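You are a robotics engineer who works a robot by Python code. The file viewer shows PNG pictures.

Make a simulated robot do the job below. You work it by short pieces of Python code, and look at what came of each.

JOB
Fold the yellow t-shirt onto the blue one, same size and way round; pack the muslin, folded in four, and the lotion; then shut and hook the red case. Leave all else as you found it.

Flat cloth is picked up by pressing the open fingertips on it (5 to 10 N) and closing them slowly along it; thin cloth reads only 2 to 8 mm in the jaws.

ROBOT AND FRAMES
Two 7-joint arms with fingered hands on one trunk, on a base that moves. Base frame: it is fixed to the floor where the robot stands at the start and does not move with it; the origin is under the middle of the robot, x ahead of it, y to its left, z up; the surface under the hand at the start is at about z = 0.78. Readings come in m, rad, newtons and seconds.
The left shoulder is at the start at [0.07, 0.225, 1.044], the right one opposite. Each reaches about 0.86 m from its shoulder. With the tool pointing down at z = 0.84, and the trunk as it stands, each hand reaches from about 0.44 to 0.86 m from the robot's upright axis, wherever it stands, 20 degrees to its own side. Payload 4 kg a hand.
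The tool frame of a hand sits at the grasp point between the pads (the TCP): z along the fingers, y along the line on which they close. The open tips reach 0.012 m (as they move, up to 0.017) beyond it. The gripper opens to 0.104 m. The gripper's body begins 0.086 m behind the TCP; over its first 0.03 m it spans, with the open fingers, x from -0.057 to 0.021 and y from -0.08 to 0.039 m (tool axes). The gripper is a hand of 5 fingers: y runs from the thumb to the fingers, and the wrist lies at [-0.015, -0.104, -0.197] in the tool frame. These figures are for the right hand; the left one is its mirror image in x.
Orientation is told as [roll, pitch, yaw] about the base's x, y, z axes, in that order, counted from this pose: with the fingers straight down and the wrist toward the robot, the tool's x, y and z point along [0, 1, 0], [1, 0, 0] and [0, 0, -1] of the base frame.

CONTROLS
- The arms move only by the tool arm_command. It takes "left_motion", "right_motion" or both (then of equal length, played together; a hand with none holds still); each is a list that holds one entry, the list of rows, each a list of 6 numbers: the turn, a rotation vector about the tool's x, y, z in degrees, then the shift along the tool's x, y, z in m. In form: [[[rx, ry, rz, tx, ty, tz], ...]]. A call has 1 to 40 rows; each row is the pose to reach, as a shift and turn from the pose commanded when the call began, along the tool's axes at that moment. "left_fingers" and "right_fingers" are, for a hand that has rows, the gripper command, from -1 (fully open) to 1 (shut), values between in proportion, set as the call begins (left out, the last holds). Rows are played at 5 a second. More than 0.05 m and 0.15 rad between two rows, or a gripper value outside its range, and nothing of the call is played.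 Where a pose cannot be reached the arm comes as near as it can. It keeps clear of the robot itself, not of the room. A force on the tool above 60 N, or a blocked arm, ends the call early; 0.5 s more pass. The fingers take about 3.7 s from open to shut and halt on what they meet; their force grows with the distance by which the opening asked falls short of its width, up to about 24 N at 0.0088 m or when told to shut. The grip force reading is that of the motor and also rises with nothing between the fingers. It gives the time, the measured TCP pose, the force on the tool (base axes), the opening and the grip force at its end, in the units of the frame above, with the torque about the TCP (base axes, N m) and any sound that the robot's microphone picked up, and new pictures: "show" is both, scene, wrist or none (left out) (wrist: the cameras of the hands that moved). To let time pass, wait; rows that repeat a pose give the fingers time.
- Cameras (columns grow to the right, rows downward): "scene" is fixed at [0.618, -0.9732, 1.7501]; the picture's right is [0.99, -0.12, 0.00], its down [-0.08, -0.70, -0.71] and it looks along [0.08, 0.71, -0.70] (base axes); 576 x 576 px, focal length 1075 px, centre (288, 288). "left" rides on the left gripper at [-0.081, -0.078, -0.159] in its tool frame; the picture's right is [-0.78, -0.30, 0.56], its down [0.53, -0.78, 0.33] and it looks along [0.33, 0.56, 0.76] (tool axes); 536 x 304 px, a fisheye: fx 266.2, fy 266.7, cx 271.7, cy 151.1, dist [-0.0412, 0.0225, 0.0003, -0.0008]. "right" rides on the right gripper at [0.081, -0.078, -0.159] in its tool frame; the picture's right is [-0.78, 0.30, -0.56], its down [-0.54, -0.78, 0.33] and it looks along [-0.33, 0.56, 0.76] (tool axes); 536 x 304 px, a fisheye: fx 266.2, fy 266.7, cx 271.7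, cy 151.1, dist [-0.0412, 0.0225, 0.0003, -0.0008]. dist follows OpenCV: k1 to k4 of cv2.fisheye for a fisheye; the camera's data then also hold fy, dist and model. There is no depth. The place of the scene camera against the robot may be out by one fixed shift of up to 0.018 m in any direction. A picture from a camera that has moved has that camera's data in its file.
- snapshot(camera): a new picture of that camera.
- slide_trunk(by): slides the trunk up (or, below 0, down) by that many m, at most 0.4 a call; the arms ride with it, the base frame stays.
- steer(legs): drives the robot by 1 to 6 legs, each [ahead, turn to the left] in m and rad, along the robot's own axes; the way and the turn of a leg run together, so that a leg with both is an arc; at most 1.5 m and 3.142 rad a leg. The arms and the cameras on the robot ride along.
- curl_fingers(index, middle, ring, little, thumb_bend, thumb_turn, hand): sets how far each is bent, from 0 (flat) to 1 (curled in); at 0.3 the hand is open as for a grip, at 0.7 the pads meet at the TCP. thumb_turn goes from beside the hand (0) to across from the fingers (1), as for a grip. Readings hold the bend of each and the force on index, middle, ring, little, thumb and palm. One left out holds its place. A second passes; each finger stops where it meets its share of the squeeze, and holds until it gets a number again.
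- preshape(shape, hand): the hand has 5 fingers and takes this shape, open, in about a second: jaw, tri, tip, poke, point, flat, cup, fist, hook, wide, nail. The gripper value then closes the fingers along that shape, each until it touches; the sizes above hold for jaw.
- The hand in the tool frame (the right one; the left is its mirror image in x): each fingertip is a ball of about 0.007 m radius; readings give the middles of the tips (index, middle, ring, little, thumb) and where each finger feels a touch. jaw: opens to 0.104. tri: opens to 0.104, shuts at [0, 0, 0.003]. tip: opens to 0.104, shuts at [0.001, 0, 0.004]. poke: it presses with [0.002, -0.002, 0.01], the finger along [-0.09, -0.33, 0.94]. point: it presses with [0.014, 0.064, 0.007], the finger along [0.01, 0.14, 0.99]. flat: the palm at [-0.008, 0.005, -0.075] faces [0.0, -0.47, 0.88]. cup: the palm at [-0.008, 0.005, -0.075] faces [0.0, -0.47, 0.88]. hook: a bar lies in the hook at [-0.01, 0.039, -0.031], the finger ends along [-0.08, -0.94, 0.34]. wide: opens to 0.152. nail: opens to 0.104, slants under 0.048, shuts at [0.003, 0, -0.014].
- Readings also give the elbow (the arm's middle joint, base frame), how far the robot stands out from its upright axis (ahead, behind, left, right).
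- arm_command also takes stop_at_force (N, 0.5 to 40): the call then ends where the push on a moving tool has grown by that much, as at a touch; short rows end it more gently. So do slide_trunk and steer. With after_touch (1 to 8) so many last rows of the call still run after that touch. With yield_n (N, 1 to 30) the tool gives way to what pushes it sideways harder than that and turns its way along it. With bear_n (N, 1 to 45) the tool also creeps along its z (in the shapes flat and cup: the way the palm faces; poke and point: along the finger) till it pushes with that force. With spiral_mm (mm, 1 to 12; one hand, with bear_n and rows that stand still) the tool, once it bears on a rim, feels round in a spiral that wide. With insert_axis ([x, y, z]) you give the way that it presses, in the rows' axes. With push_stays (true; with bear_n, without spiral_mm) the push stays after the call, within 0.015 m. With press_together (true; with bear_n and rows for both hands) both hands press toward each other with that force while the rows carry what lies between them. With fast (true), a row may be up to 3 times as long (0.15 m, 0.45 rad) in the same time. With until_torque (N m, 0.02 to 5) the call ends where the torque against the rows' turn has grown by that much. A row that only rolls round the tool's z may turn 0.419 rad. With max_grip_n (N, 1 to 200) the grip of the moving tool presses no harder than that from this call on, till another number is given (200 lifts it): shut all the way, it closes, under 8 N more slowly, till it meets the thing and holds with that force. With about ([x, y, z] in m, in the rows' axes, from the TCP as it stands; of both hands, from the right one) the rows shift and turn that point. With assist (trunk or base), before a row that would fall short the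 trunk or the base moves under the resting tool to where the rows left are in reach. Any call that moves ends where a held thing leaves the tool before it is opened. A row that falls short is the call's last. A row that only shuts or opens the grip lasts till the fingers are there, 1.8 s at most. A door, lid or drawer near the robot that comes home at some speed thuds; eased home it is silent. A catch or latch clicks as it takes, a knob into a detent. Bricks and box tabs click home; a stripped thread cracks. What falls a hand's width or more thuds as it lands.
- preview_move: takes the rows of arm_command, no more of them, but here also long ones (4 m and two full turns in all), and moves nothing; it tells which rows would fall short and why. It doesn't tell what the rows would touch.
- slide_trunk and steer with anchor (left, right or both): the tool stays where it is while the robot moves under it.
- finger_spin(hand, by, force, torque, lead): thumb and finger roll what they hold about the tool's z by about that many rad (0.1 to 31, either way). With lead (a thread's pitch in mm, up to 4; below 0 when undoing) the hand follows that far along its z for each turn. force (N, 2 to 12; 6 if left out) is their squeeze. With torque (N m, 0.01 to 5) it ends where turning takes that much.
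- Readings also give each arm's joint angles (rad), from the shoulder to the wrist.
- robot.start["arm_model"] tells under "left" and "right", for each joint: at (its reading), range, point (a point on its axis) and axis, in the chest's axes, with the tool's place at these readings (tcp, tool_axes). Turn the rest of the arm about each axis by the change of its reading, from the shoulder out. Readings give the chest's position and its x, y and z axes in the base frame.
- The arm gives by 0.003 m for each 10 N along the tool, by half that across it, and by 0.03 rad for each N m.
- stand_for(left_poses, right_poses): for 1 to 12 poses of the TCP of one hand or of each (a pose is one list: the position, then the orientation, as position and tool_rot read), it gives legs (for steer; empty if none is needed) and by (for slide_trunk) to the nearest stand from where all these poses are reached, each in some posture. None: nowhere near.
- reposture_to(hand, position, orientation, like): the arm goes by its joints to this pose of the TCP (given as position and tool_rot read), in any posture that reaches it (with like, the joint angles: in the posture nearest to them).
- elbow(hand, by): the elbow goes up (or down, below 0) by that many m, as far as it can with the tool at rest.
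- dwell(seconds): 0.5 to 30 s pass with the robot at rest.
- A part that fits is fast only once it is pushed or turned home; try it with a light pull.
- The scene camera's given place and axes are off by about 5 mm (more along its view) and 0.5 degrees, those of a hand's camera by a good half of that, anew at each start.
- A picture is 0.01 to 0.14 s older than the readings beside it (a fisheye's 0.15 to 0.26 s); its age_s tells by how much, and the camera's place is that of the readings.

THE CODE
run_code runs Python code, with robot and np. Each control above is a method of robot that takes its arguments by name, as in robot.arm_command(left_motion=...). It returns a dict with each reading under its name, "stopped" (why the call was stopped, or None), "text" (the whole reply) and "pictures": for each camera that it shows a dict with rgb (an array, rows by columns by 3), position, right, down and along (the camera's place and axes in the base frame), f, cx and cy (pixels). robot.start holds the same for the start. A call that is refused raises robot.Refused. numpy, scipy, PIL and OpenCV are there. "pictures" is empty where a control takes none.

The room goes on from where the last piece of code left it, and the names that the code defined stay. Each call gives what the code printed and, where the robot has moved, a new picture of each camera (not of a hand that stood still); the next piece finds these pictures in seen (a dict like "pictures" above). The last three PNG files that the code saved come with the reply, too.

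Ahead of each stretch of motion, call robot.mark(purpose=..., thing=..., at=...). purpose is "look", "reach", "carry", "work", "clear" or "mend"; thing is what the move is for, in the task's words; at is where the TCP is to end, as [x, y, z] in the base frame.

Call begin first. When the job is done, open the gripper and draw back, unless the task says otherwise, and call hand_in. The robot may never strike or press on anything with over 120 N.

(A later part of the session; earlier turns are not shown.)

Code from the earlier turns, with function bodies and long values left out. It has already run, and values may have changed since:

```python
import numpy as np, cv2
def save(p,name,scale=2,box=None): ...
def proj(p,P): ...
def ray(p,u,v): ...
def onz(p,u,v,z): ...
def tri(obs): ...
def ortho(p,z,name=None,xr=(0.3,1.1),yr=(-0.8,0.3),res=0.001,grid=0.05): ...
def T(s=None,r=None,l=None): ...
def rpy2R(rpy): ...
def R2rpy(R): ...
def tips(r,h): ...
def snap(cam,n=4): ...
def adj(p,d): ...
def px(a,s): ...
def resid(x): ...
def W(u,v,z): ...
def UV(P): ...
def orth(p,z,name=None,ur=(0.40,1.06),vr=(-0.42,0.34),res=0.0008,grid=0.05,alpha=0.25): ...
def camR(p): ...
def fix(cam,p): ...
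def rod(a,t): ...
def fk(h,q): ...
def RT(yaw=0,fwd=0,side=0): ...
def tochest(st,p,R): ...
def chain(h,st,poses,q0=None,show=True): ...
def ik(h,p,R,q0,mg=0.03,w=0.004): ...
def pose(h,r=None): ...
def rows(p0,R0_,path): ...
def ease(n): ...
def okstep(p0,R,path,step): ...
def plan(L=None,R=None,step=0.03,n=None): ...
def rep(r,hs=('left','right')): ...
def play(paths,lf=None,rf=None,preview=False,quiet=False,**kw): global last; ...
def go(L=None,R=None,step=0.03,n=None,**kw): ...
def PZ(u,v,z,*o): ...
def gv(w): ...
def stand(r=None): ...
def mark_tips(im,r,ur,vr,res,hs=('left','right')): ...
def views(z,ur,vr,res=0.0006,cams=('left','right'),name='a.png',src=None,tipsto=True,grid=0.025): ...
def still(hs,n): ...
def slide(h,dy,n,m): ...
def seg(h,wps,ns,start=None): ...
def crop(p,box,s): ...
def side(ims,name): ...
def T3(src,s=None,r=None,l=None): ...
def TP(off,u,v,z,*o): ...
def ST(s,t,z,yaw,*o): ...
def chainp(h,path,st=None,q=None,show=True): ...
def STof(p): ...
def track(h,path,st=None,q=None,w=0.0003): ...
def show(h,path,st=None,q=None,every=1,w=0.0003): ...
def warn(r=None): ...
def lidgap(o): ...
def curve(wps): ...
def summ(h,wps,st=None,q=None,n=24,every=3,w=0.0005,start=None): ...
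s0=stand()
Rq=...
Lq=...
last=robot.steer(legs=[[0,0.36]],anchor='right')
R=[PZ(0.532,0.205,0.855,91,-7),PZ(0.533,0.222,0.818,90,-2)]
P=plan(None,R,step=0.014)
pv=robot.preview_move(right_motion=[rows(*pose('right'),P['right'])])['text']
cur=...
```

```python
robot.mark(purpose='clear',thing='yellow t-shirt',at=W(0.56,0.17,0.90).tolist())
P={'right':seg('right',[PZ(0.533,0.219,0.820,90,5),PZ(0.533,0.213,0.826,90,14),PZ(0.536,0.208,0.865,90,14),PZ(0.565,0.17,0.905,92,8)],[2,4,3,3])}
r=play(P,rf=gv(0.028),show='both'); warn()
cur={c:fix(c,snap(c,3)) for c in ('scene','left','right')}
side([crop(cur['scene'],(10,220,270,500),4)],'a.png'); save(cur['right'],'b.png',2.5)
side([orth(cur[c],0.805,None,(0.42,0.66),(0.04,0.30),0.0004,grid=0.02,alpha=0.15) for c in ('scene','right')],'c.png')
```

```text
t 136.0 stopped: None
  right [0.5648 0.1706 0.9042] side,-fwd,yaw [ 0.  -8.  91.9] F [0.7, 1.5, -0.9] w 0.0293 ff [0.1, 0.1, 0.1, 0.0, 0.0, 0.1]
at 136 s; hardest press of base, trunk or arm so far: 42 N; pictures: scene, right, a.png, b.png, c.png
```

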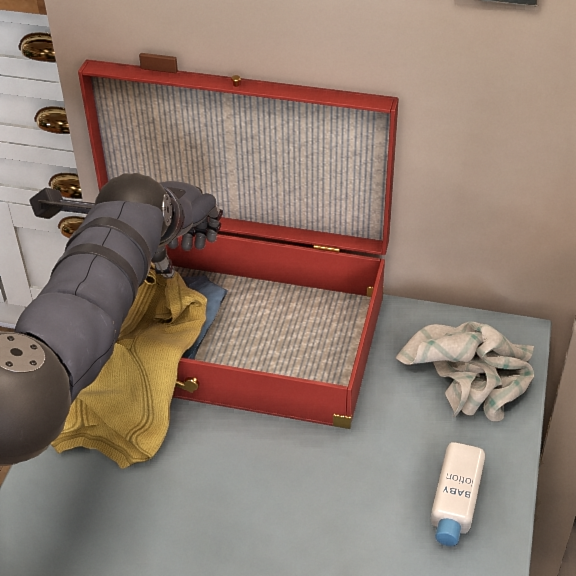

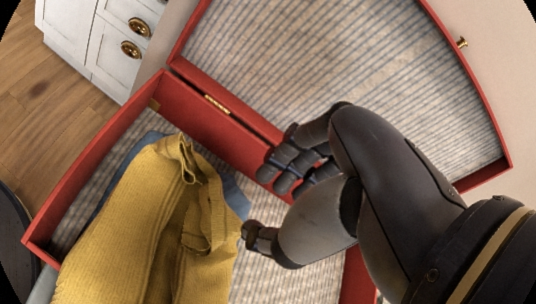

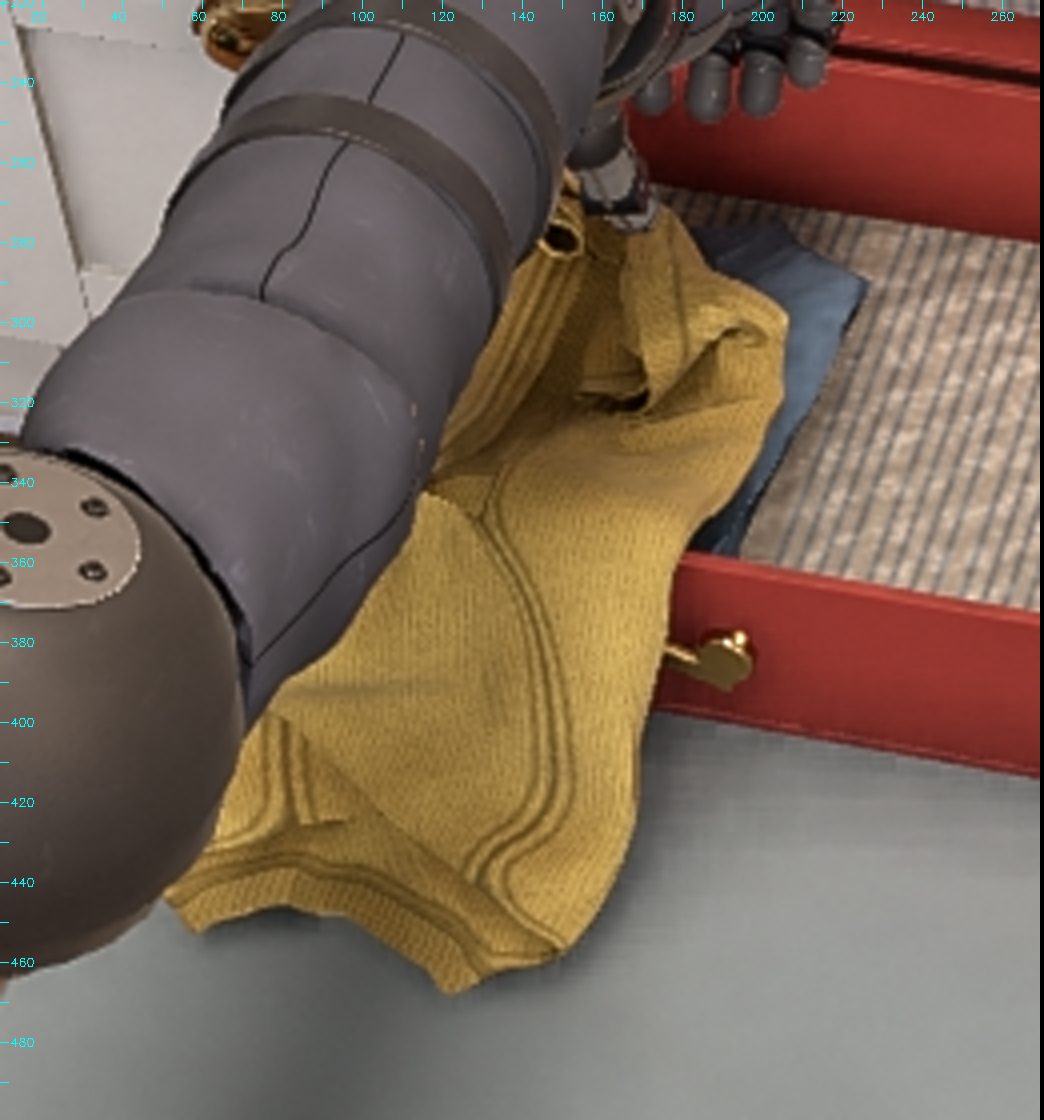

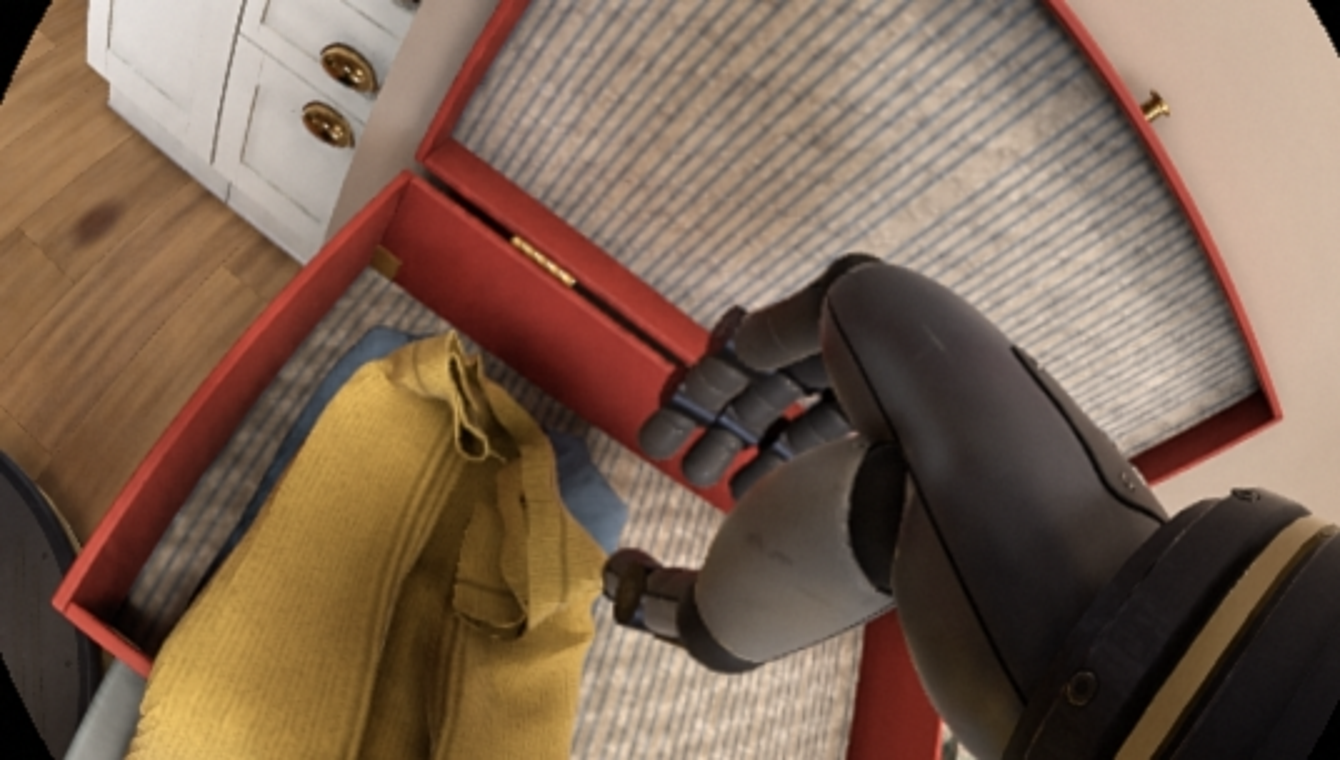

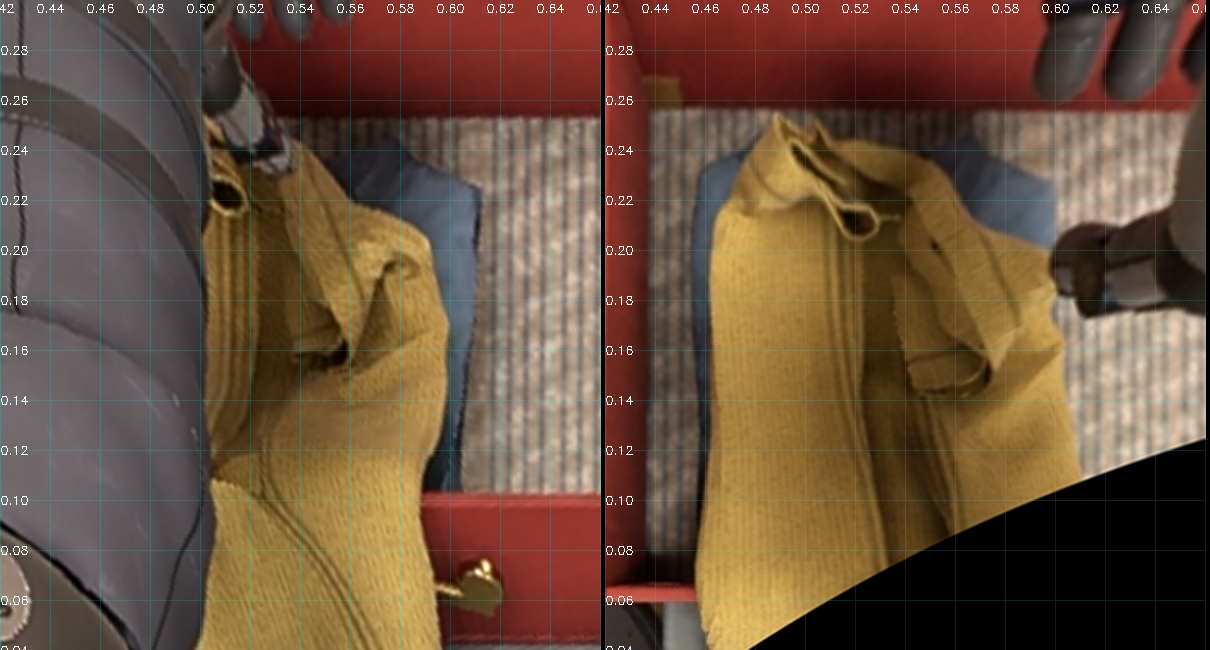

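```python
print('ear tip',T3(cur,(170,322),(208,253)))
print('ear flap corner',T3(cur,(155,318),(182,238)))
print('near ear loop',T3(cur,(150,281),(190,182)))
print('far side kink',T3(cur,(205,318),(238,251)))
print('far armpit seam',T3(cur,(133,340),(176,290)))
th=(0.0,-0.022,0.003)
R=[TP(th,0.535,0.15,0.85,70,20),TP(th,0.529,0.158,0.812,62,26),TP(th,0.553,0.185,0.816,60,28),TP(th,0.578,0.212,0.822,58,30),TP(th,0.592,0.228,0.82,56,32),TP(th,0.595,0.222,0.88,60,25)]
P=plan(None,R,step=0.016); play(P,preview=True); show('right',P['right'],every=4)
print(UV(R[-2][0]+np.array([[0.006,0.022,0.004],[0.02,0.045,-0.055],[0.024,0.04,-0.1],[0.081,-0.078,-0.159]])@R[-2][1].T))
```

```text
ear tip (array([0.566 , 0.1414, 0.8228]), array([0.0018, 0.0018]))
ear flap corner (array([0.5419, 0.147 , 0.8155]), array([0.0015, 0.0015]))
near ear loop (array([0.5221, 0.1943, 0.8298]), array([0.0007, 0.0007]))
far side kink (array([0.6008, 0.164 , 0.8122]), array([0.0007, 0.0007]))
far armpit seam (array([0.5424, 0.0912, 0.8413]), array([0.0061, 0.0061]))
every row is in reach
right fingertips at the last pose, as now bent (base frame): [[0.661, 0.035, 0.897], [0.672, 0.022, 0.897], [0.682, 0.01, 0.901], [0.689, -0.005, 0.913], [0.635, 0.005, 0.88]]
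right err 0.000 mg 0.82 [ 1.02  0.56 -1.49  1.69  0.75 -0.61  0.43] el [ 0.58 -0.28  1.12] wr [0.56 0.02 1.07] lidgap 0.198
right err 0.000 mg 0.77 [ 0.74  0.53 -1.3   1.74  0.27 -0.68  0.72] el [ 0.54 -0.3   1.06] wr [0.51 0.01 1.03] lidgap 0.212
right err 0.000 mg 0.78 [ 0.41  0.38 -1.09  1.64 -0.29 -0.63  0.96] el [ 0.46 -0.3   0.99] wr [0.47 0.01 0.96] lidgap 0.213
right err 0.000 mg 0.63 [ 0.5   0.22 -1.02  1.39 -0.38 -0.55  1.02] el [ 0.46 -0.24  0.99] wr [0.5  0.06 0.95] lidgap 0.158
right err 0.000 mg 0.66 [ 0.63  0.26 -1.1   1.42 -0.14 -0.63  0.93] el [ 0.49 -0.23  1.02] wr [0.52 0.08 0.99] lidgap 0.145
[[0.6082 0.2627 0.8425]
 [0.59   0.2608 0.9047]
 [0.571  0.2398 0.9402]
 [0.4503 0.1628 0.9277]]
at 136 s; hardest press of base, trunk or arm so far: 42 N; pictures: scene
```

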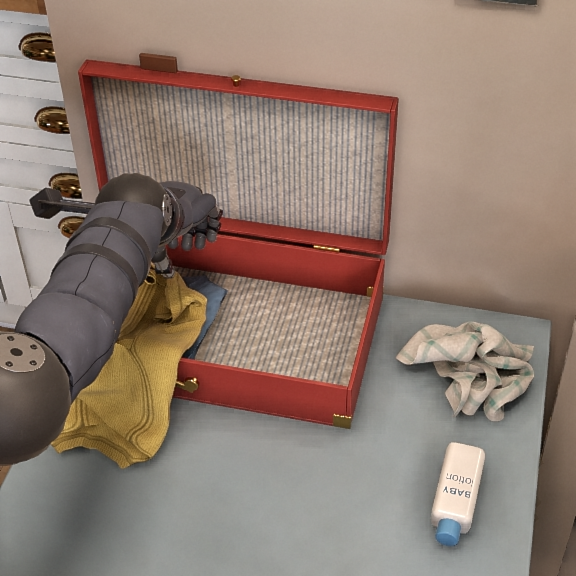

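```python
R=[TP(th,0.535,0.152,0.85,70,20),TP(th,0.528,0.160,0.811,62,26),TP(th,0.551,0.178,0.815,60,28),TP(th,0.573,0.204,0.826,58,30),TP(th,0.588,0.223,0.828,56,32),TP(th,0.59,0.215,0.885,62,22)]
robot.mark(purpose='mend',thing='yellow t-shirt: turn back the hem corner',at=R[-2][0].tolist())
r=go(None,R,step=0.015,show='both'); warn()
cur={c:fix(c,snap(c,3)) for c in ('scene','left','right')}
save(cur['right'],'b.png',2.5)
side([orth(cur[c],0.805,None,(0.42,0.66),(0.04,0.30),0.0004,grid=0.02,alpha=0.15) for c in ('scene','right')],'c.png')
```

```text
t 141.1 stopped: None
  right [0.5993 0.2317 0.8957] side,-fwd,yaw [ -0.2 -22.   62.2] F [0.7, -0.2, -0.8] w 0.0295 ff [0.1, 0.0, 0.0, 0.0, 0.1, 0.0]
at 141 s; hardest press of base, trunk or arm so far: 42 N; pictures: scene, right, b.png, c.png
```

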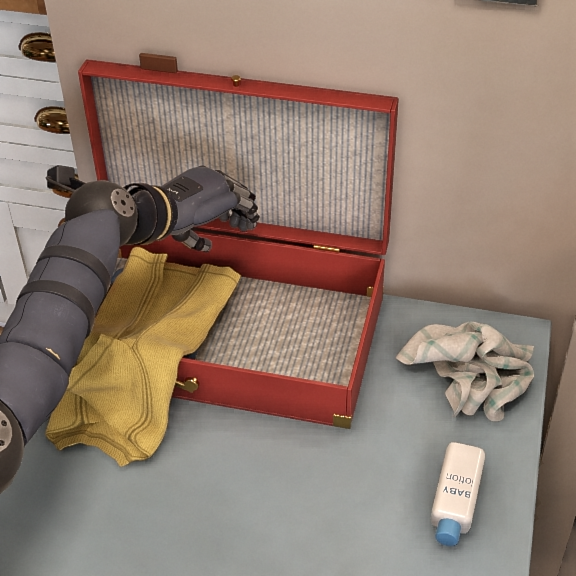

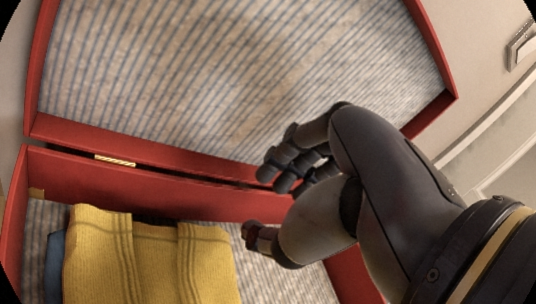

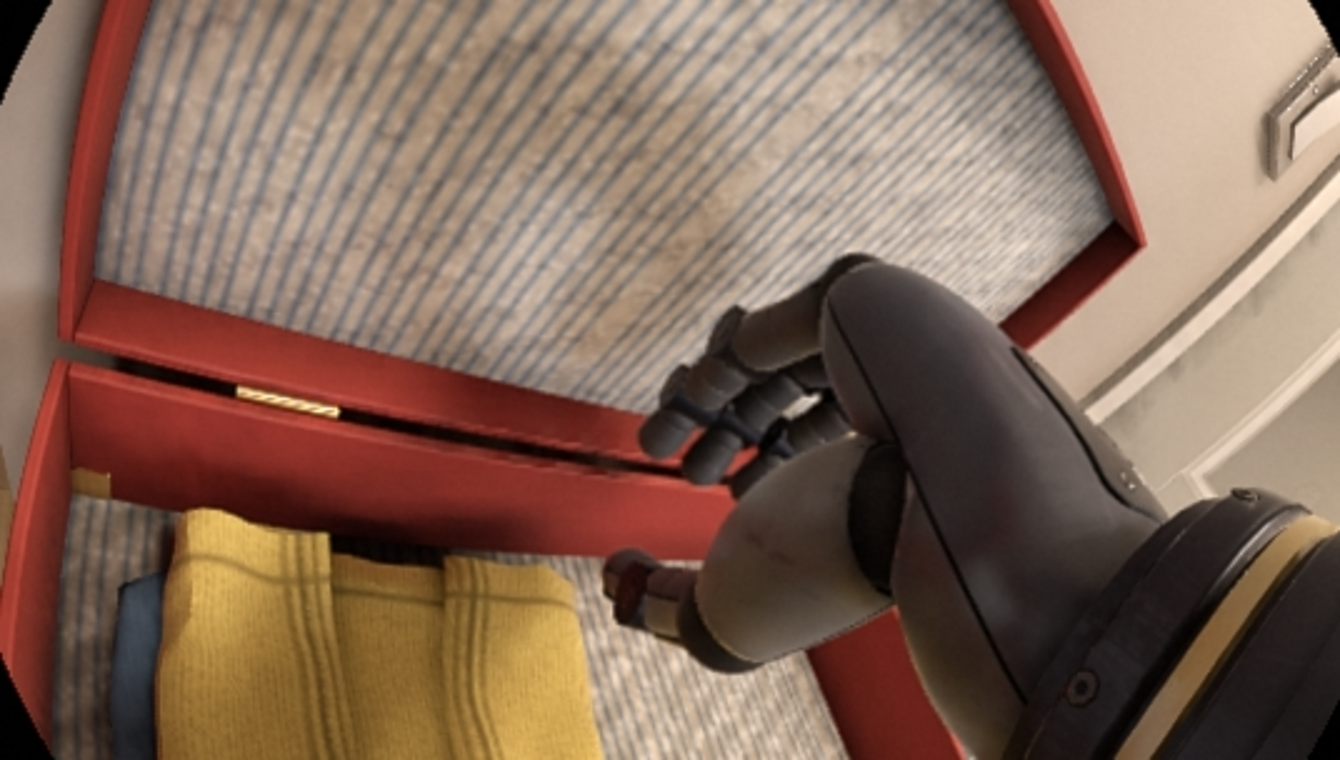

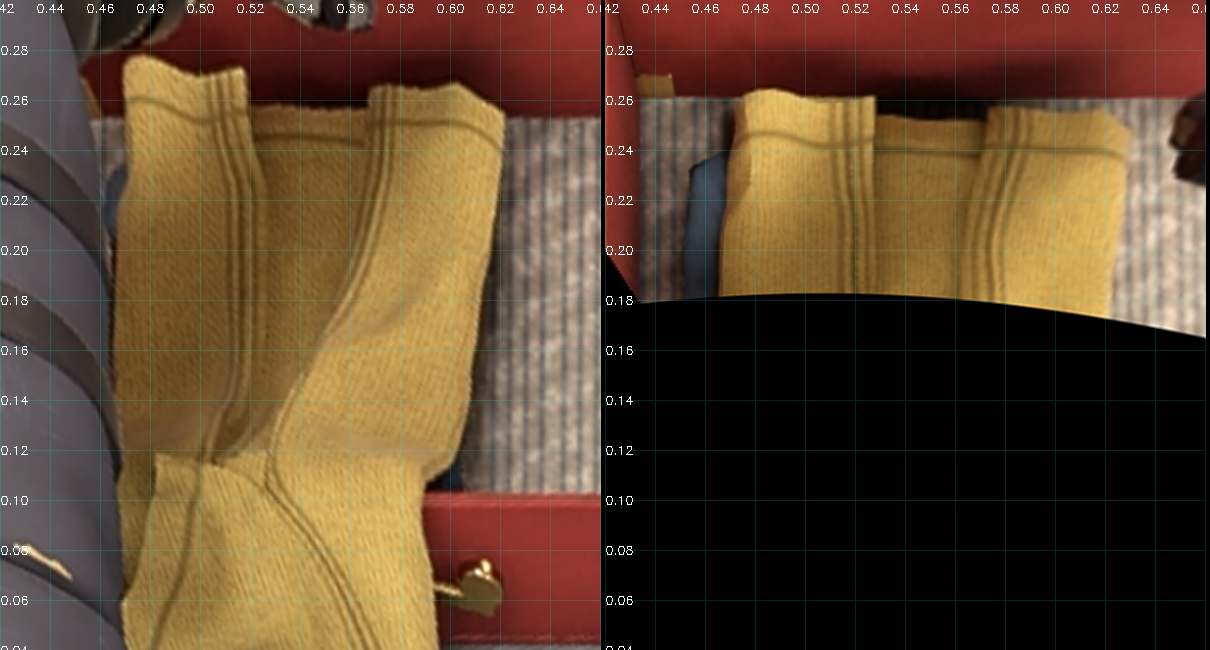

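```python
for nm,(a,b) in {'sh near':(46,437),'collar near':(58,452),'collar far':(123,467),'sh far':(150,457)}.items(): print(nm,UV(onz(cur['scene'],a,b,0.783)))
def campos(h,w): return w[0]+w[1]@np.array([-0.081 if h=='left' else 0.081,-0.078,-0.159])
for yl,yr,sd in ((40,115,3),(50,112,4),(45,115,3)):
    Lq=[PZ(0.40,0.0,0.88,30),PZ(0.482,-0.02,0.84,yl,0,-sd),PZ(0.482,-0.015,0.795,yl,0,-sd),PZ(0.48,0.06,0.93,yl,0,-sd),PZ(0.478,0.21,0.835,yl,0,-sd)]
    Rq=[PZ(0.60,0.1,0.92,90),PZ(0.585,-0.02,0.85,yr,0,sd),PZ(0.585,-0.015,0.795,yr,0,sd),PZ(0.583,0.06,0.93,yr,0,sd),PZ(0.581,0.21,0.835,yr,0,sd)]
    print(yl,yr,sd,'cams',UV(campos('left',Lq[2])),UV(campos('right',Rq[2])))
    for zc in (1.275,1.32):
        st=stand()[:3]+(zc,); summ('left',Lq,st,n=30,w=0.001); summ('right',Rq,st,n=30,w=0.001)
```

```text
sh near [ 0.4673 -0.0285  0.783 ]
collar near [ 0.4885 -0.0452  0.783 ]
collar far [ 0.5666 -0.0487  0.783 ]
sh far [ 0.5915 -0.0291  0.783 ]
40 115 3 cams [ 0.4689 -0.1207  0.958 ] [ 0.5522 -0.1164  0.958 ]
  left (e0.000 m0.13 g0.25) (e0.000 m0.26 g0.26) (e0.000 m0.35 g0.27) (e0.000 m0.27 g0.26) (e0.000 m0.34 g0.24) (e0.000 m0.36 g0.21) (e0.000 m0.19 g0.19) (e0.000 m0.23 g0.16) (e0.000 m0.36 g0.12) (e0.000 m0.62 g0.07) | q [ 0.27  0.31 -0.74  1.84 -0.06 -1.39  0.93] el [0.08 0.23 0.97]
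  right (e0.000 m0.85 g0.17) (e0.000 m0.84 g0.20) (e0.000 m0.82 g0.24) (e0.000 m0.77 g0.31) (e0.000 m0.91 g0.33) (e0.000 m0.97 g0.31) (e0.000 m0.86 g0.27) (e0.000 m0.89 g0.23) (e0.000 m0.84 g0.17) (e0.000 m0.55 g0.10) | q [ 0.97  0.14 -1.18  0.89  1.49 -1.   -0.94] el [ 0.54 -0.16  1.1 ]
  left (e0.000 m0.26 g0.24) (e0.000 m0.37 g0.26) (e0.000 m0.44 g0.27) (e0.000 m0.31 g0.25) (e0.000 m0.35 g0.23) (e0.000 m0.41 g0.21) (e0.000 m0.30 g0.19) (e0.000 m0.35 g0.16) (e0.000 m0.49 g0.12) (e0.000 m0.74 g0.07) | q [ 0.28  0.34 -0.82  1.72 -0.07 -1.26  1.03] el [0.08 0.23 1.02]
  right (e0.000 m0.83 g0.17) (e0.000 m0.93 g0.20) (e0.000 m0.89 g0.24) (e0.000 m0.86 g0.31) (e0.000 m1.03 g0.33) (e0.000 m1.10 g0.31) (e0.000 m0.94 g0.27) (e0.000 m0.94 g0.23) (e0.000 m0.80 g0.17) (e0.000 m0.46 g0.10) | q [ 0.92  0.06 -1.14  0.7   1.49 -0.96 -1.1 ] el [ 0.52 -0.14  1.13]
50 112 4 cams [ 0.4853 -0.1196  0.9593] [ 0.5496 -0.1134  0.9593]
  left (e0.000 m0.14 g0.24) (e0.000 m0.28 g0.26) (e0.000 m0.34 g0.28) (e0.000 m0.23 g0.27) (e0.000 m0.28 g0.25) (e0.000 m0.31 g0.23) (e0.000 m0.16 g0.21) (e0.000 m0.19 g0.19) (e0.000 m0.31 g0.14) (e0.000 m0.55 g0.08) | q [ 0.22  0.21 -0.67  1.82 -0.2  -1.45  1.01] el [0.09 0.19 0.96]
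  right (e0.000 m0.85 g0.17) (e0.000 m0.84 g0.20) (e0.000 m0.81 g0.24) (e0.000 m0.76 g0.31) (e0.000 m0.90 g0.33) (e0.000 m0.97 g0.31) (e0.000 m0.85 g0.28) (e0.000 m0.90 g0.23) (e0.000 m0.85 g0.17) (e0.000 m0.55 g0.10) | q [ 0.96  0.15 -1.18  0.91  1.47 -0.99 -0.88] el [ 0.54 -0.16  1.09]
  left (e0.000 m0.27 g0.24) (e0.000 m0.39 g0.26) (e0.000 m0.42 g0.27) (e0.000 m0.27 g0.26) (e0.000 m0.30 g0.24) (e0.000 m0.35 g0.22) (e0.000 m0.25 g0.20) (e0.000 m0.29 g0.18) (e0.000 m0.42 g0.14) (e0.000 m0.65 g0.08) | q [ 0.23  0.25 -0.75  1.71 -0.2  -1.34  1.12] el [0.08 0.2  1.01]
  right (e0.000 m0.83 g0.17) (e0.000 m0.93 g0.20) (e0.000 m0.89 g0.24) (e0.000 m0.86 g0.31) (e0.000 m1.03 g0.33) (e0.000 m1.10 g0.31) (e0.000 m0.94 g0.28) (e0.000 m0.95 g0.23) (e0.000 m0.81 g0.17) (e0.000 m0.47 g0.10) | q [ 0.91  0.07 -1.14  0.72  1.48 -0.95 -1.03] el [ 0.52 -0.14  1.12]
45 115 3 cams [ 0.4782 -0.1215  0.958 ] [ 0.5522 -0.1164  0.958 ]
  left (e0.000 m0.13 g0.25) (e0.000 m0.26 g0.26) (e0.000 m0.35 g0.28) (e0.000 m0.24 g0.26) (e0.000 m0.30 g0.24) (e0.000 m0.32 g0.22) (e0.000 m0.17 g0.20) (e0.000 m0.21 g0.18) (e0.000 m0.33 g0.13) (e0.000 m0.58 g0.08) | q [ 0.24  0.25 -0.69  1.83 -0.14 -1.43  0.96] el [0.09 0.2  0.96]
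  right (e0.000 m0.85 g0.17) (e0.000 m0.84 g0.20) (e0.000 m0.82 g0.24) (e0.000 m0.77 g0.31) (e0.000 m0.91 g0.33) (e0.000 m0.97 g0.31) (e0.000 m0.86 g0.27) (e0.000 m0.89 g0.23) (e0.000 m0.84 g0.17) (e0.000 m0.55 g0.10) | q [ 0.97  0.14 -1.18  0.89  1.49 -1.   -0.94] el [ 0.54 -0.16  1.1 ]
  left (e0.000 m0.26 g0.24) (e0.000 m0.37 g0.26) (e0.000 m0.43 g0.27) (e0.000 m0.28 g0.25) (e0.000 m0.32 g0.24) (e0.000 m0.37 g0.22) (e0.000 m0.27 g0.20) (e0.000 m0.32 g0.17) (e0.000 m0.45 g0.13) (e0.000 m0.69 g0.07) | q [ 0.25  0.29 -0.78  1.71 -0.14 -1.31  1.06] el [0.08 0.21 1.01]
  right (e0.000 m0.83 g0.17) (e0.000 m0.93 g0.20) (e0.000 m0.89 g0.24) (e0.000 m0.86 g0.31) (e0.000 m1.03 g0.33) (e0.000 m1.10 g0.31) (e0.000 m0.94 g0.27) (e0.000 m0.94 g0.23) (e0.000 m0.80 g0.17) (e0.000 m0.46 g0.10) | q [ 0.92  0.06 -1.14  0.7   1.49 -0.96 -1.1 ] el [ 0.52 -0.14  1.13]
at 141 s; hardest press of base, trunk or arm so far: 42 N; pictures: none, as the robot has not moved
```

```python
L=[PZ(0.33,0.05,0.87,28),PZ(0.41,-0.02,0.885,32,0,-2),PZ(0.475,-0.035,0.865,35,2,-3)]
R=[PZ(0.615,0.15,0.925,85,15),PZ(0.61,0.04,0.92,102,8,2),PZ(0.59,-0.03,0.865,108,3,3)]
P=plan(L,R,step=0.025); play(P,preview=True); show('left',P['left'],every=4)
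def hands_gap(a,b):
    "rough least gap between the two hands, with their cameras"
    def balls(h,w):
        m=-1 if h=='left' else 1
        B=np.array([[0.081,-0.078,-0.159,0.028],[0.05,-0.09,-0.175,0.015],[-0.015,-0.104,-0.197,0.05],[-0.015,-0.06,-0.145,0.04],[-0.015,-0.01,-0.105,0.04],[0.01,0.046,-0.04,0.011],[0.014,0.04,-0.075,0.012],[-0.045,0.04,-0.05,0.012],[-0.045,0.02,-0.09,0.014],[0,-0.04,-0.07,0.02],[0,-0.024,0,0.008],[0.006,0.024,0,0.008]])
        return w[0]+(B[:,:3]*[m,1,1])@w[1].T,B[:,3]
    (p,r1),(q,r2)=balls('left',a),balls('right',b)
    return float((np.linalg.norm(p[:,None]-q[None],axis=2)-r1[:,None]-r2[None]).min())
print(np.round([hands_gap(a,b) for a,b in zip(P['left'],P['right'])],3))
print(hands_gap(PZ(0.487,-0.0135,0.795,35,0,-3),PZ(0.579,-0.008,0.795,108,3,3)))
```

```text
every row is in reach
left fingertips at the last pose, as now bent (base frame): [[0.462, -0.195, 0.863], [0.459, -0.178, 0.862], [0.455, -0.163, 0.865], [0.452, -0.147, 0.876], [0.408, -0.203, 0.861]]
right fingertips at the last pose, as now bent (base frame): [[0.539, -0.208, 0.863], [0.556, -0.209, 0.863], [0.572, -0.208, 0.866], [0.588, -0.208, 0.877], [0.543, -0.251, 0.862]]
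left err 0.000 mg 0.15 [ 0.21  0.51 -1.34  2.36 -0.3  -1.71  1.22] el [0.03 0.25 0.98] wr [0.22 0.02 1.06] lidgap 0.228
left err 0.000 mg 0.18 [ 0.25  0.18 -1.3   2.16 -0.34 -1.83  1.18] el [0.1  0.18 0.96] wr [ 0.29 -0.04  1.08] lidgap 0.222
left err 0.000 mg 0.25 [ 0.28 -0.01 -1.26  1.91 -0.37 -1.76  1.2 ] el [0.14 0.13 0.96] wr [ 0.35 -0.07  1.07] lidgap 0.217
[0.141 0.14  0.138 0.136 0.135 0.134 0.13  0.127 0.126 0.115 0.094 0.073
 0.053 0.037]
0.015481421848186426
at 141 s; hardest press of base, trunk or arm so far: 42 N; pictures: scene
```

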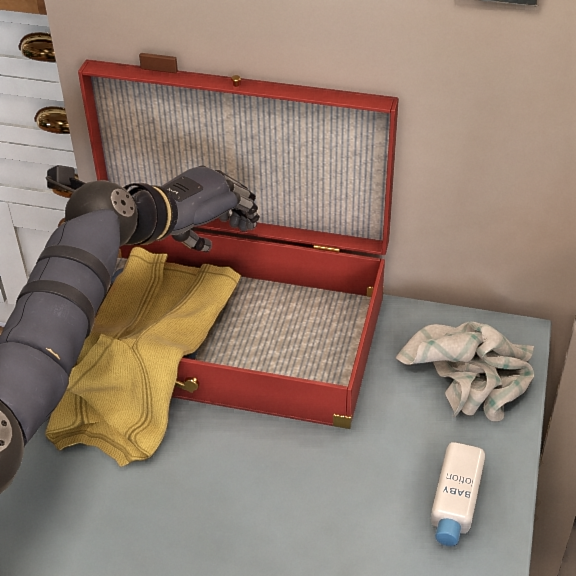

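```python
robot.mark(purpose='reach',thing='yellow t-shirt, both shoulders',at=W(0.579,-0.008,0.795).tolist())
r=play(P,lf=gv(0.032),rf=gv(0.032),show='both'); warn()
cur={c:fix(c,snap(c,3)) for c in ('scene','left','right')}
save(cur['left'],'a.png',2.5); save(cur['right'],'b.png',2.5)
side([mark_tips(orth(cur[c],0.784,None,(0.42,0.66),(-0.1,0.12),0.0004,grid=0.02,alpha=0.15),last,(0.42,0.66),(-0.1,0.12),0.0004) for c in ('left','right')],'c.png')
```

```text
t 144.4 stopped: None
  left [ 0.4747 -0.0354  0.8651] side,-fwd,yaw [-2.8 -1.9 34.6] F [-0.6, 1.0, -0.1] w 0.0321 ff [0.0, 0.0, 0.0, 0.0, 0.1, 0.0]
  right [ 0.5896 -0.0304  0.8661] side,-fwd,yaw [  3.   -2.8 108. ] F [1.0, 0.6, 0.4] w 0.0335 ff [0.0, 0.0, 0.0, 0.1, 0.1, 0.0]
at 144 s; hardest press of base, trunk or arm so far: 42 N; pictures: scene, right, left, a.png, b.png, c.png
```

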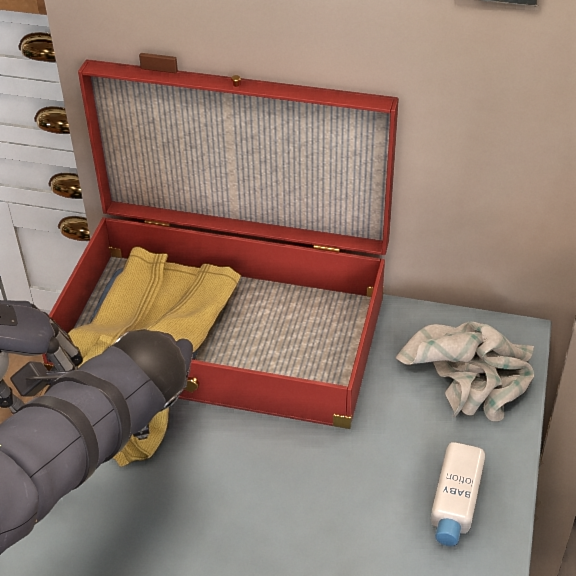

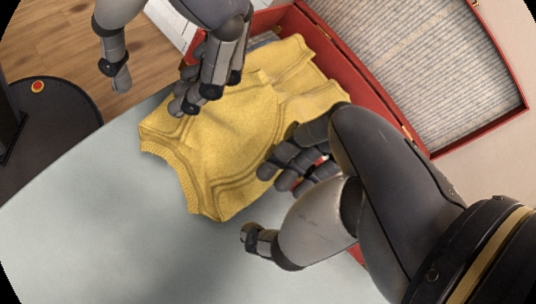

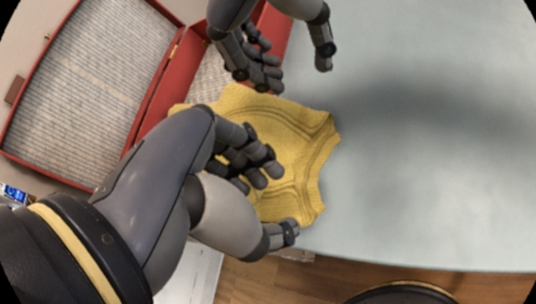

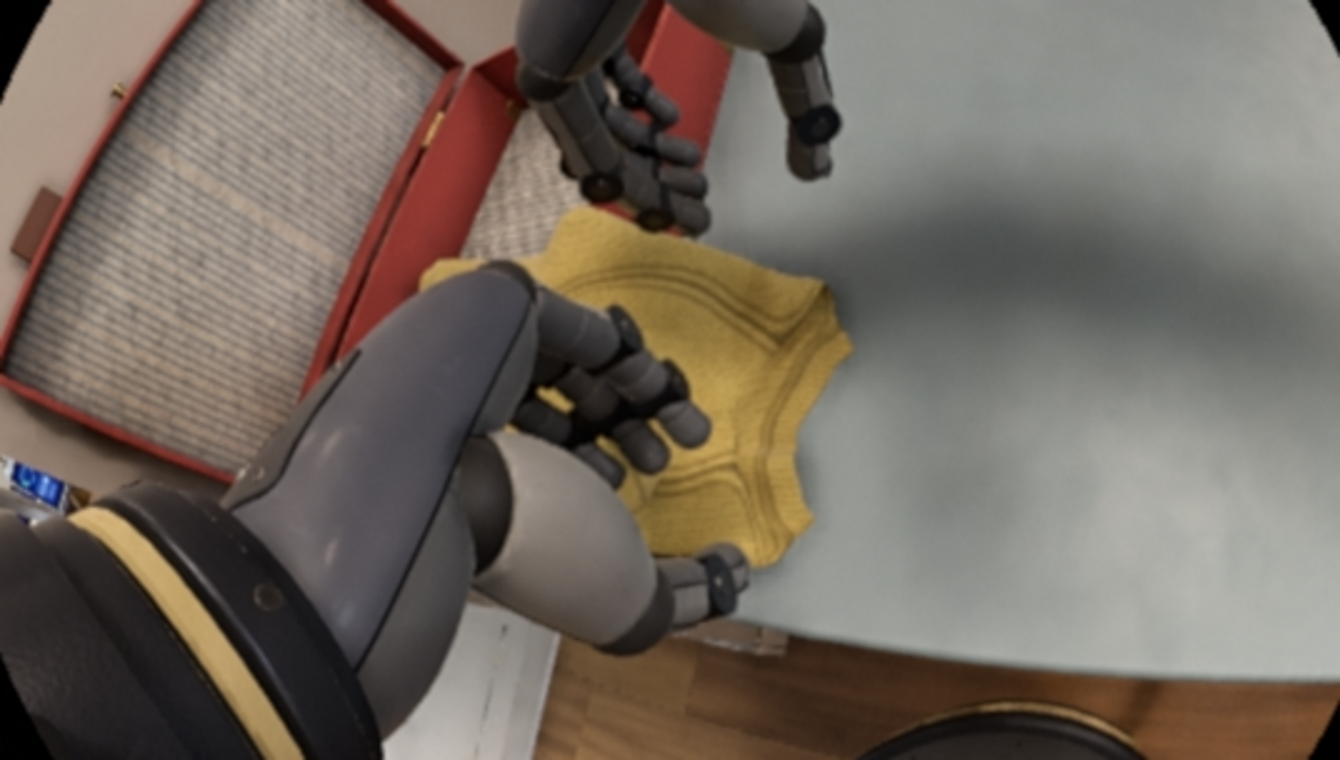

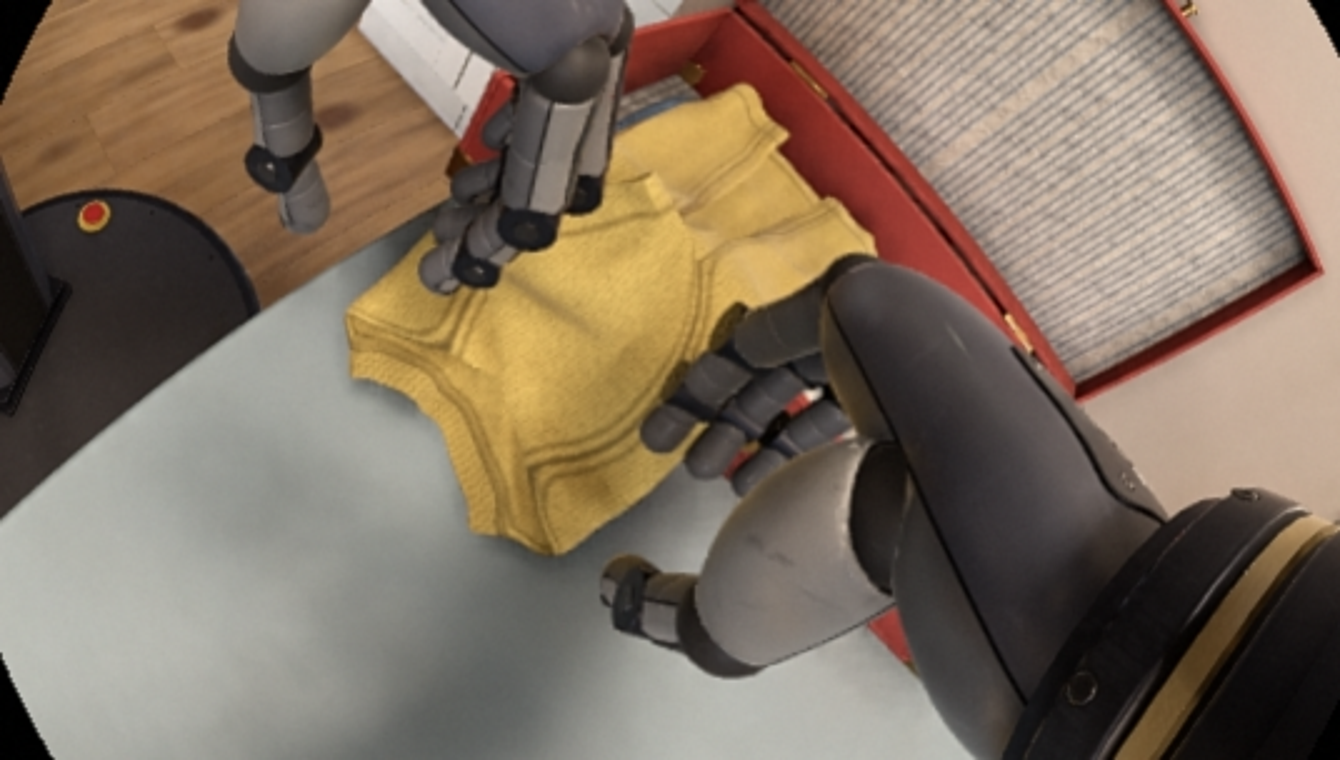

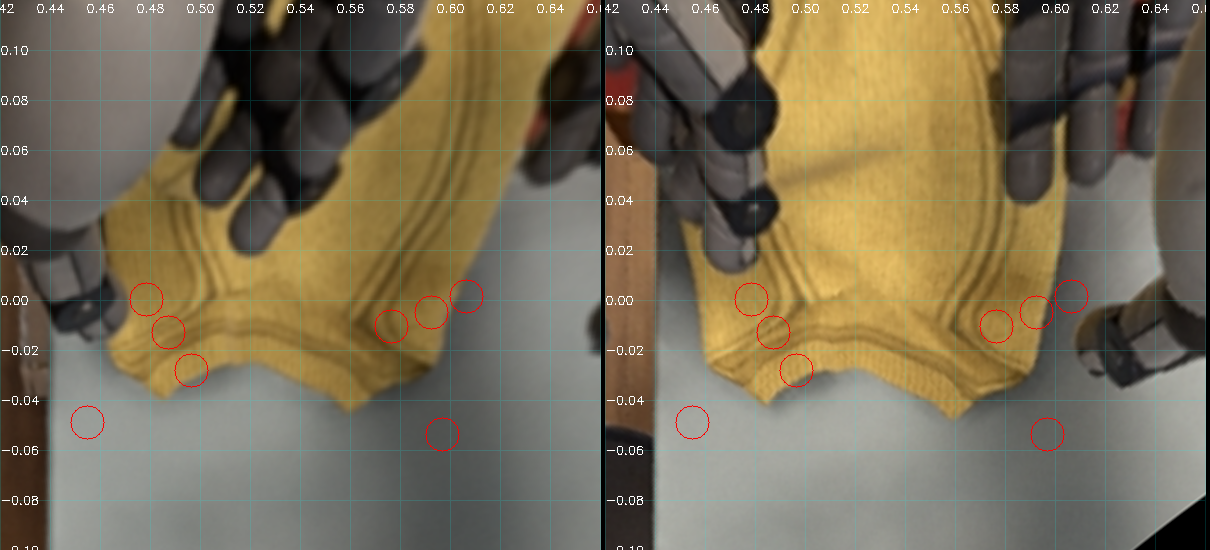

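```python
go([PZ(0.483,-0.016,0.825,35,1,-2),PZ(0.485,-0.009,0.798,35,0,-2)],[PZ(0.579,-0.014,0.825,108,2,2),PZ(0.577,-0.007,0.798,108,1,2)],step=0.012); warn()
r=play(still(('left','right'),5),bear_n=7,show='both'); warn()
save(r['pictures']['left'],'a.png',2.5); save(r['pictures']['right'],'b.png',2.5)
for h in ('left','right'): print(UV(tips(last,h)))
```

```text
t 146.3 stopped: None
  left [ 0.4846 -0.0117  0.7993] side,-fwd,yaw [-2.  -0.3 35.4] F [-2.5, -2.4, 3.3] w 0.0322 ff [0.0, 0.1, 0.0, 0.1, 0.0, 0.0]
  right [ 0.5762 -0.0112  0.8   ] side,-fwd,yaw [  1.7  -1.9 107.8] F [-4.5, -11.7, 9.7] w 0.0322 ff [0.1, 0.0, 0.0, 0.1, 0.1, 0.0]
t 148.0 stopped: None
  left [ 0.4844 -0.0137  0.7962] side,-fwd,yaw [-1.8 -0.5 35.6] F [-3.3, -4.2, 4.1] w 0.0326 ff [0.1, 0.1, 0.0, 0.1, 0.0, 0.0]
  right [ 0.5766 -0.0137  0.7997] side,-fwd,yaw [  1.8  -1.8 107.8] F [-4.9, -12.7, 6.8] w 0.0337 ff [0.0, 0.0, 0.1, 0.0, 0.0, 0.0]
[[ 0.5058 -0.0062  0.7927]
 [ 0.4965  0.0089  0.7921]
 [ 0.4879  0.022   0.7954]
 [ 0.4804  0.0364  0.8068]
 [ 0.4647 -0.0277  0.7929]]
[[ 0.5636  0.0062  0.7967]
 [ 0.5794  0.0117  0.796 ]
 [ 0.5947  0.0172  0.7996]
 [ 0.6101  0.0229  0.8108]
 [ 0.5838 -0.0372  0.7955]]
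at 148 s; hardest press of base, trunk or arm so far: 42 N; pictures: scene, right, left, a.png, b.png
```

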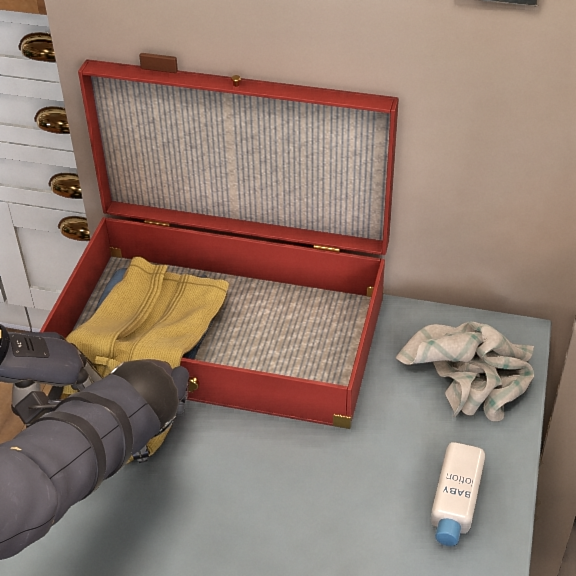

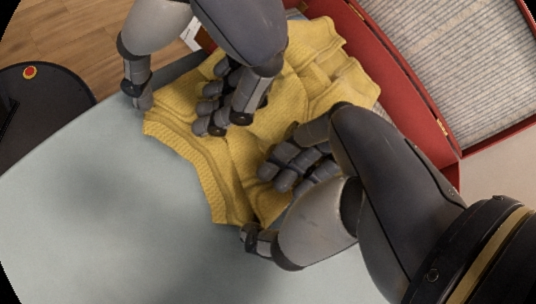

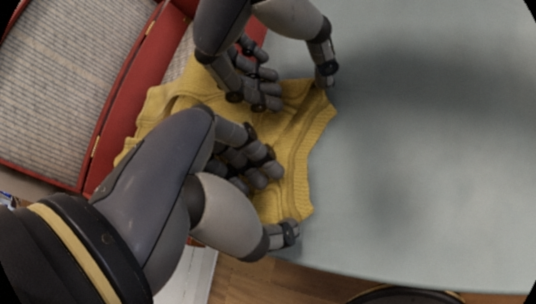

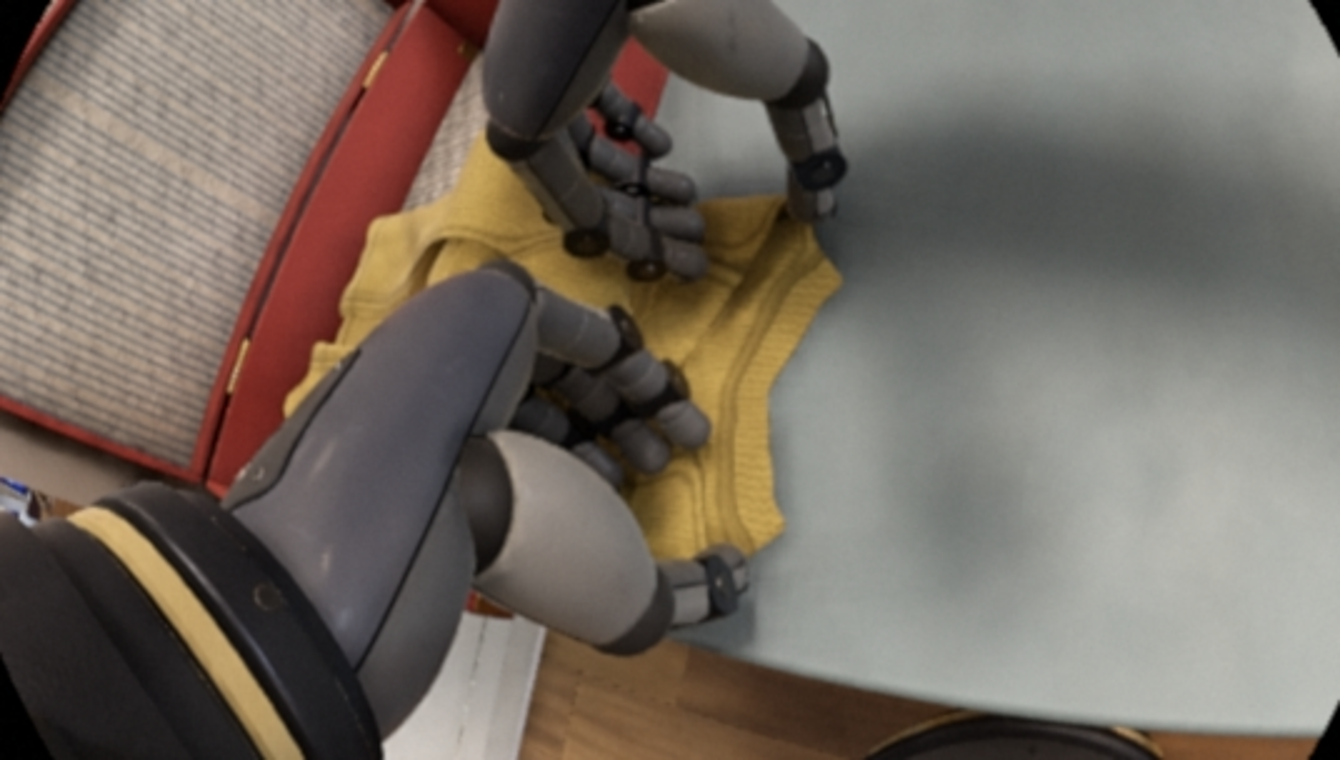

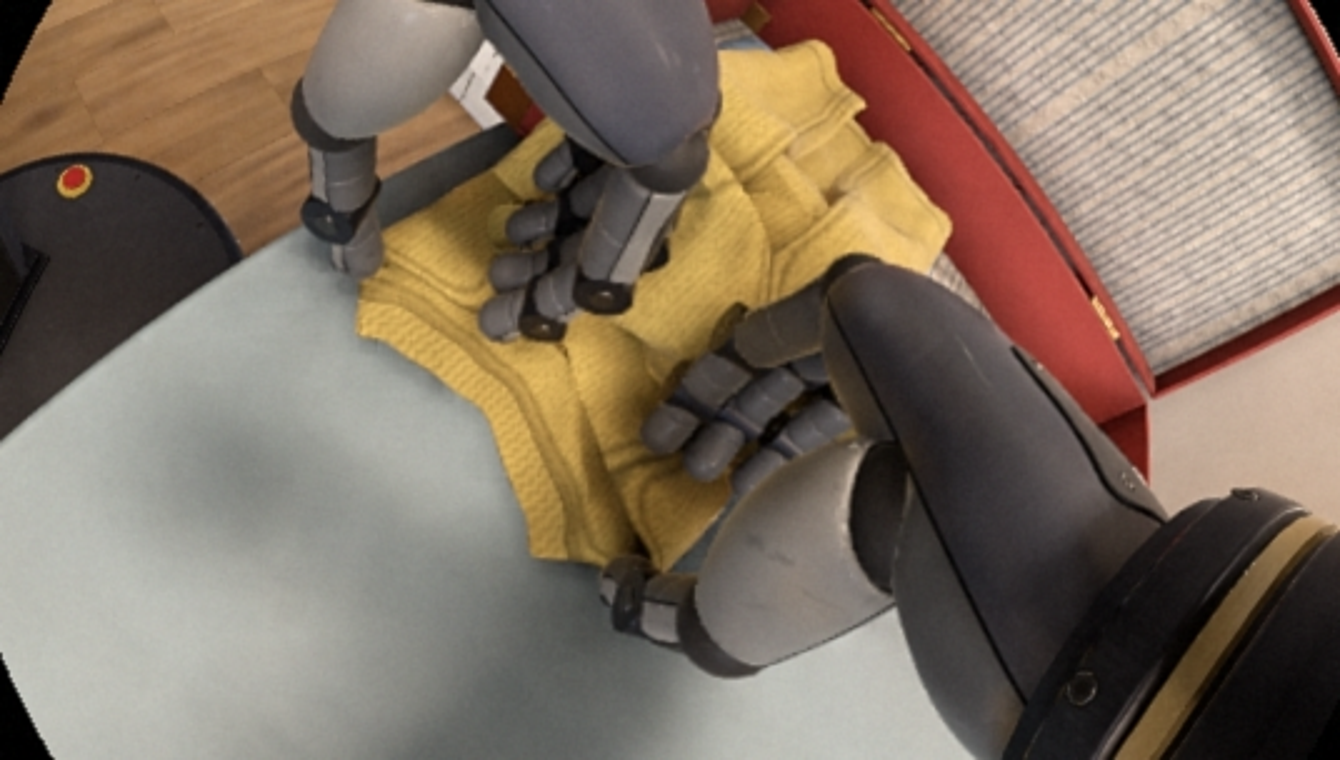

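```python
def shift(h,d,n,m=None):
    p,R=pose(h); m=m or n
    return [(p+W(*d)*min(1,(i+1)/m),R) for i in range(n)]
r=play({'left':shift('left',(0,-0.007,0),4,3),'right':shift('right',(0.001,-0.012,0),4,3)},lf=gv(0.027),rf=gv(0.024))
r=play(still(('left','right'),5),bear_n=7,show='both'); warn()
save(r['pictures']['left'],'a.png',4,(150,40,400,304)); save(r['pictures']['right'],'b.png',4,(100,60,400,304))
for h in ('left','right'): print(UV(tips(last,h))[[0,1,4]])
```

```text
t 149.3 stopped: None
  left [ 0.4856 -0.0148  0.7939] side,-fwd,yaw [-2.1 -0.1 35.6] F [-0.4, 3.2, 3.5] w 0.0202 ff [0.1, 0.0, 0.0, 0.0, 0.0, 0.0]
  right [ 0.578  -0.0179  0.7994] side,-fwd,yaw [  2.2  -1.  108. ] F [1.4, 1.4, -0.2] w 0.0164 ff [0.1, 0.0, 0.1, 0.0, 0.1, 0.0]
t 151.1 stopped: None
  left [ 0.4858 -0.0154  0.7938] side,-fwd,yaw [-2.2 -0.4 35.6] F [1.0, 2.8, 6.4] w 0.0156 ff [0.1, 0.1, 0.0, 0.0, 0.1, 0.0]
  right [ 0.5779 -0.0171  0.7928] side,-fwd,yaw [  2.   -1.3 108. ] F [0.4, 0.7, 6.9] w 0.0129 ff [0.1, 0.0, 0.1, 0.0, 0.1, 0.1]
[[ 0.501  -0.0111  0.7901]
 [ 0.491   0.0014  0.7906]
 [ 0.4727 -0.0253  0.7899]]
[[ 0.5686 -0.0091  0.7891]
 [ 0.5844 -0.0021  0.7897]
 [ 0.5814 -0.0305  0.7902]]
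at 152 s; hardest press of base, trunk or arm so far: 42 N; pictures: scene, right, left, a.png, b.png
```

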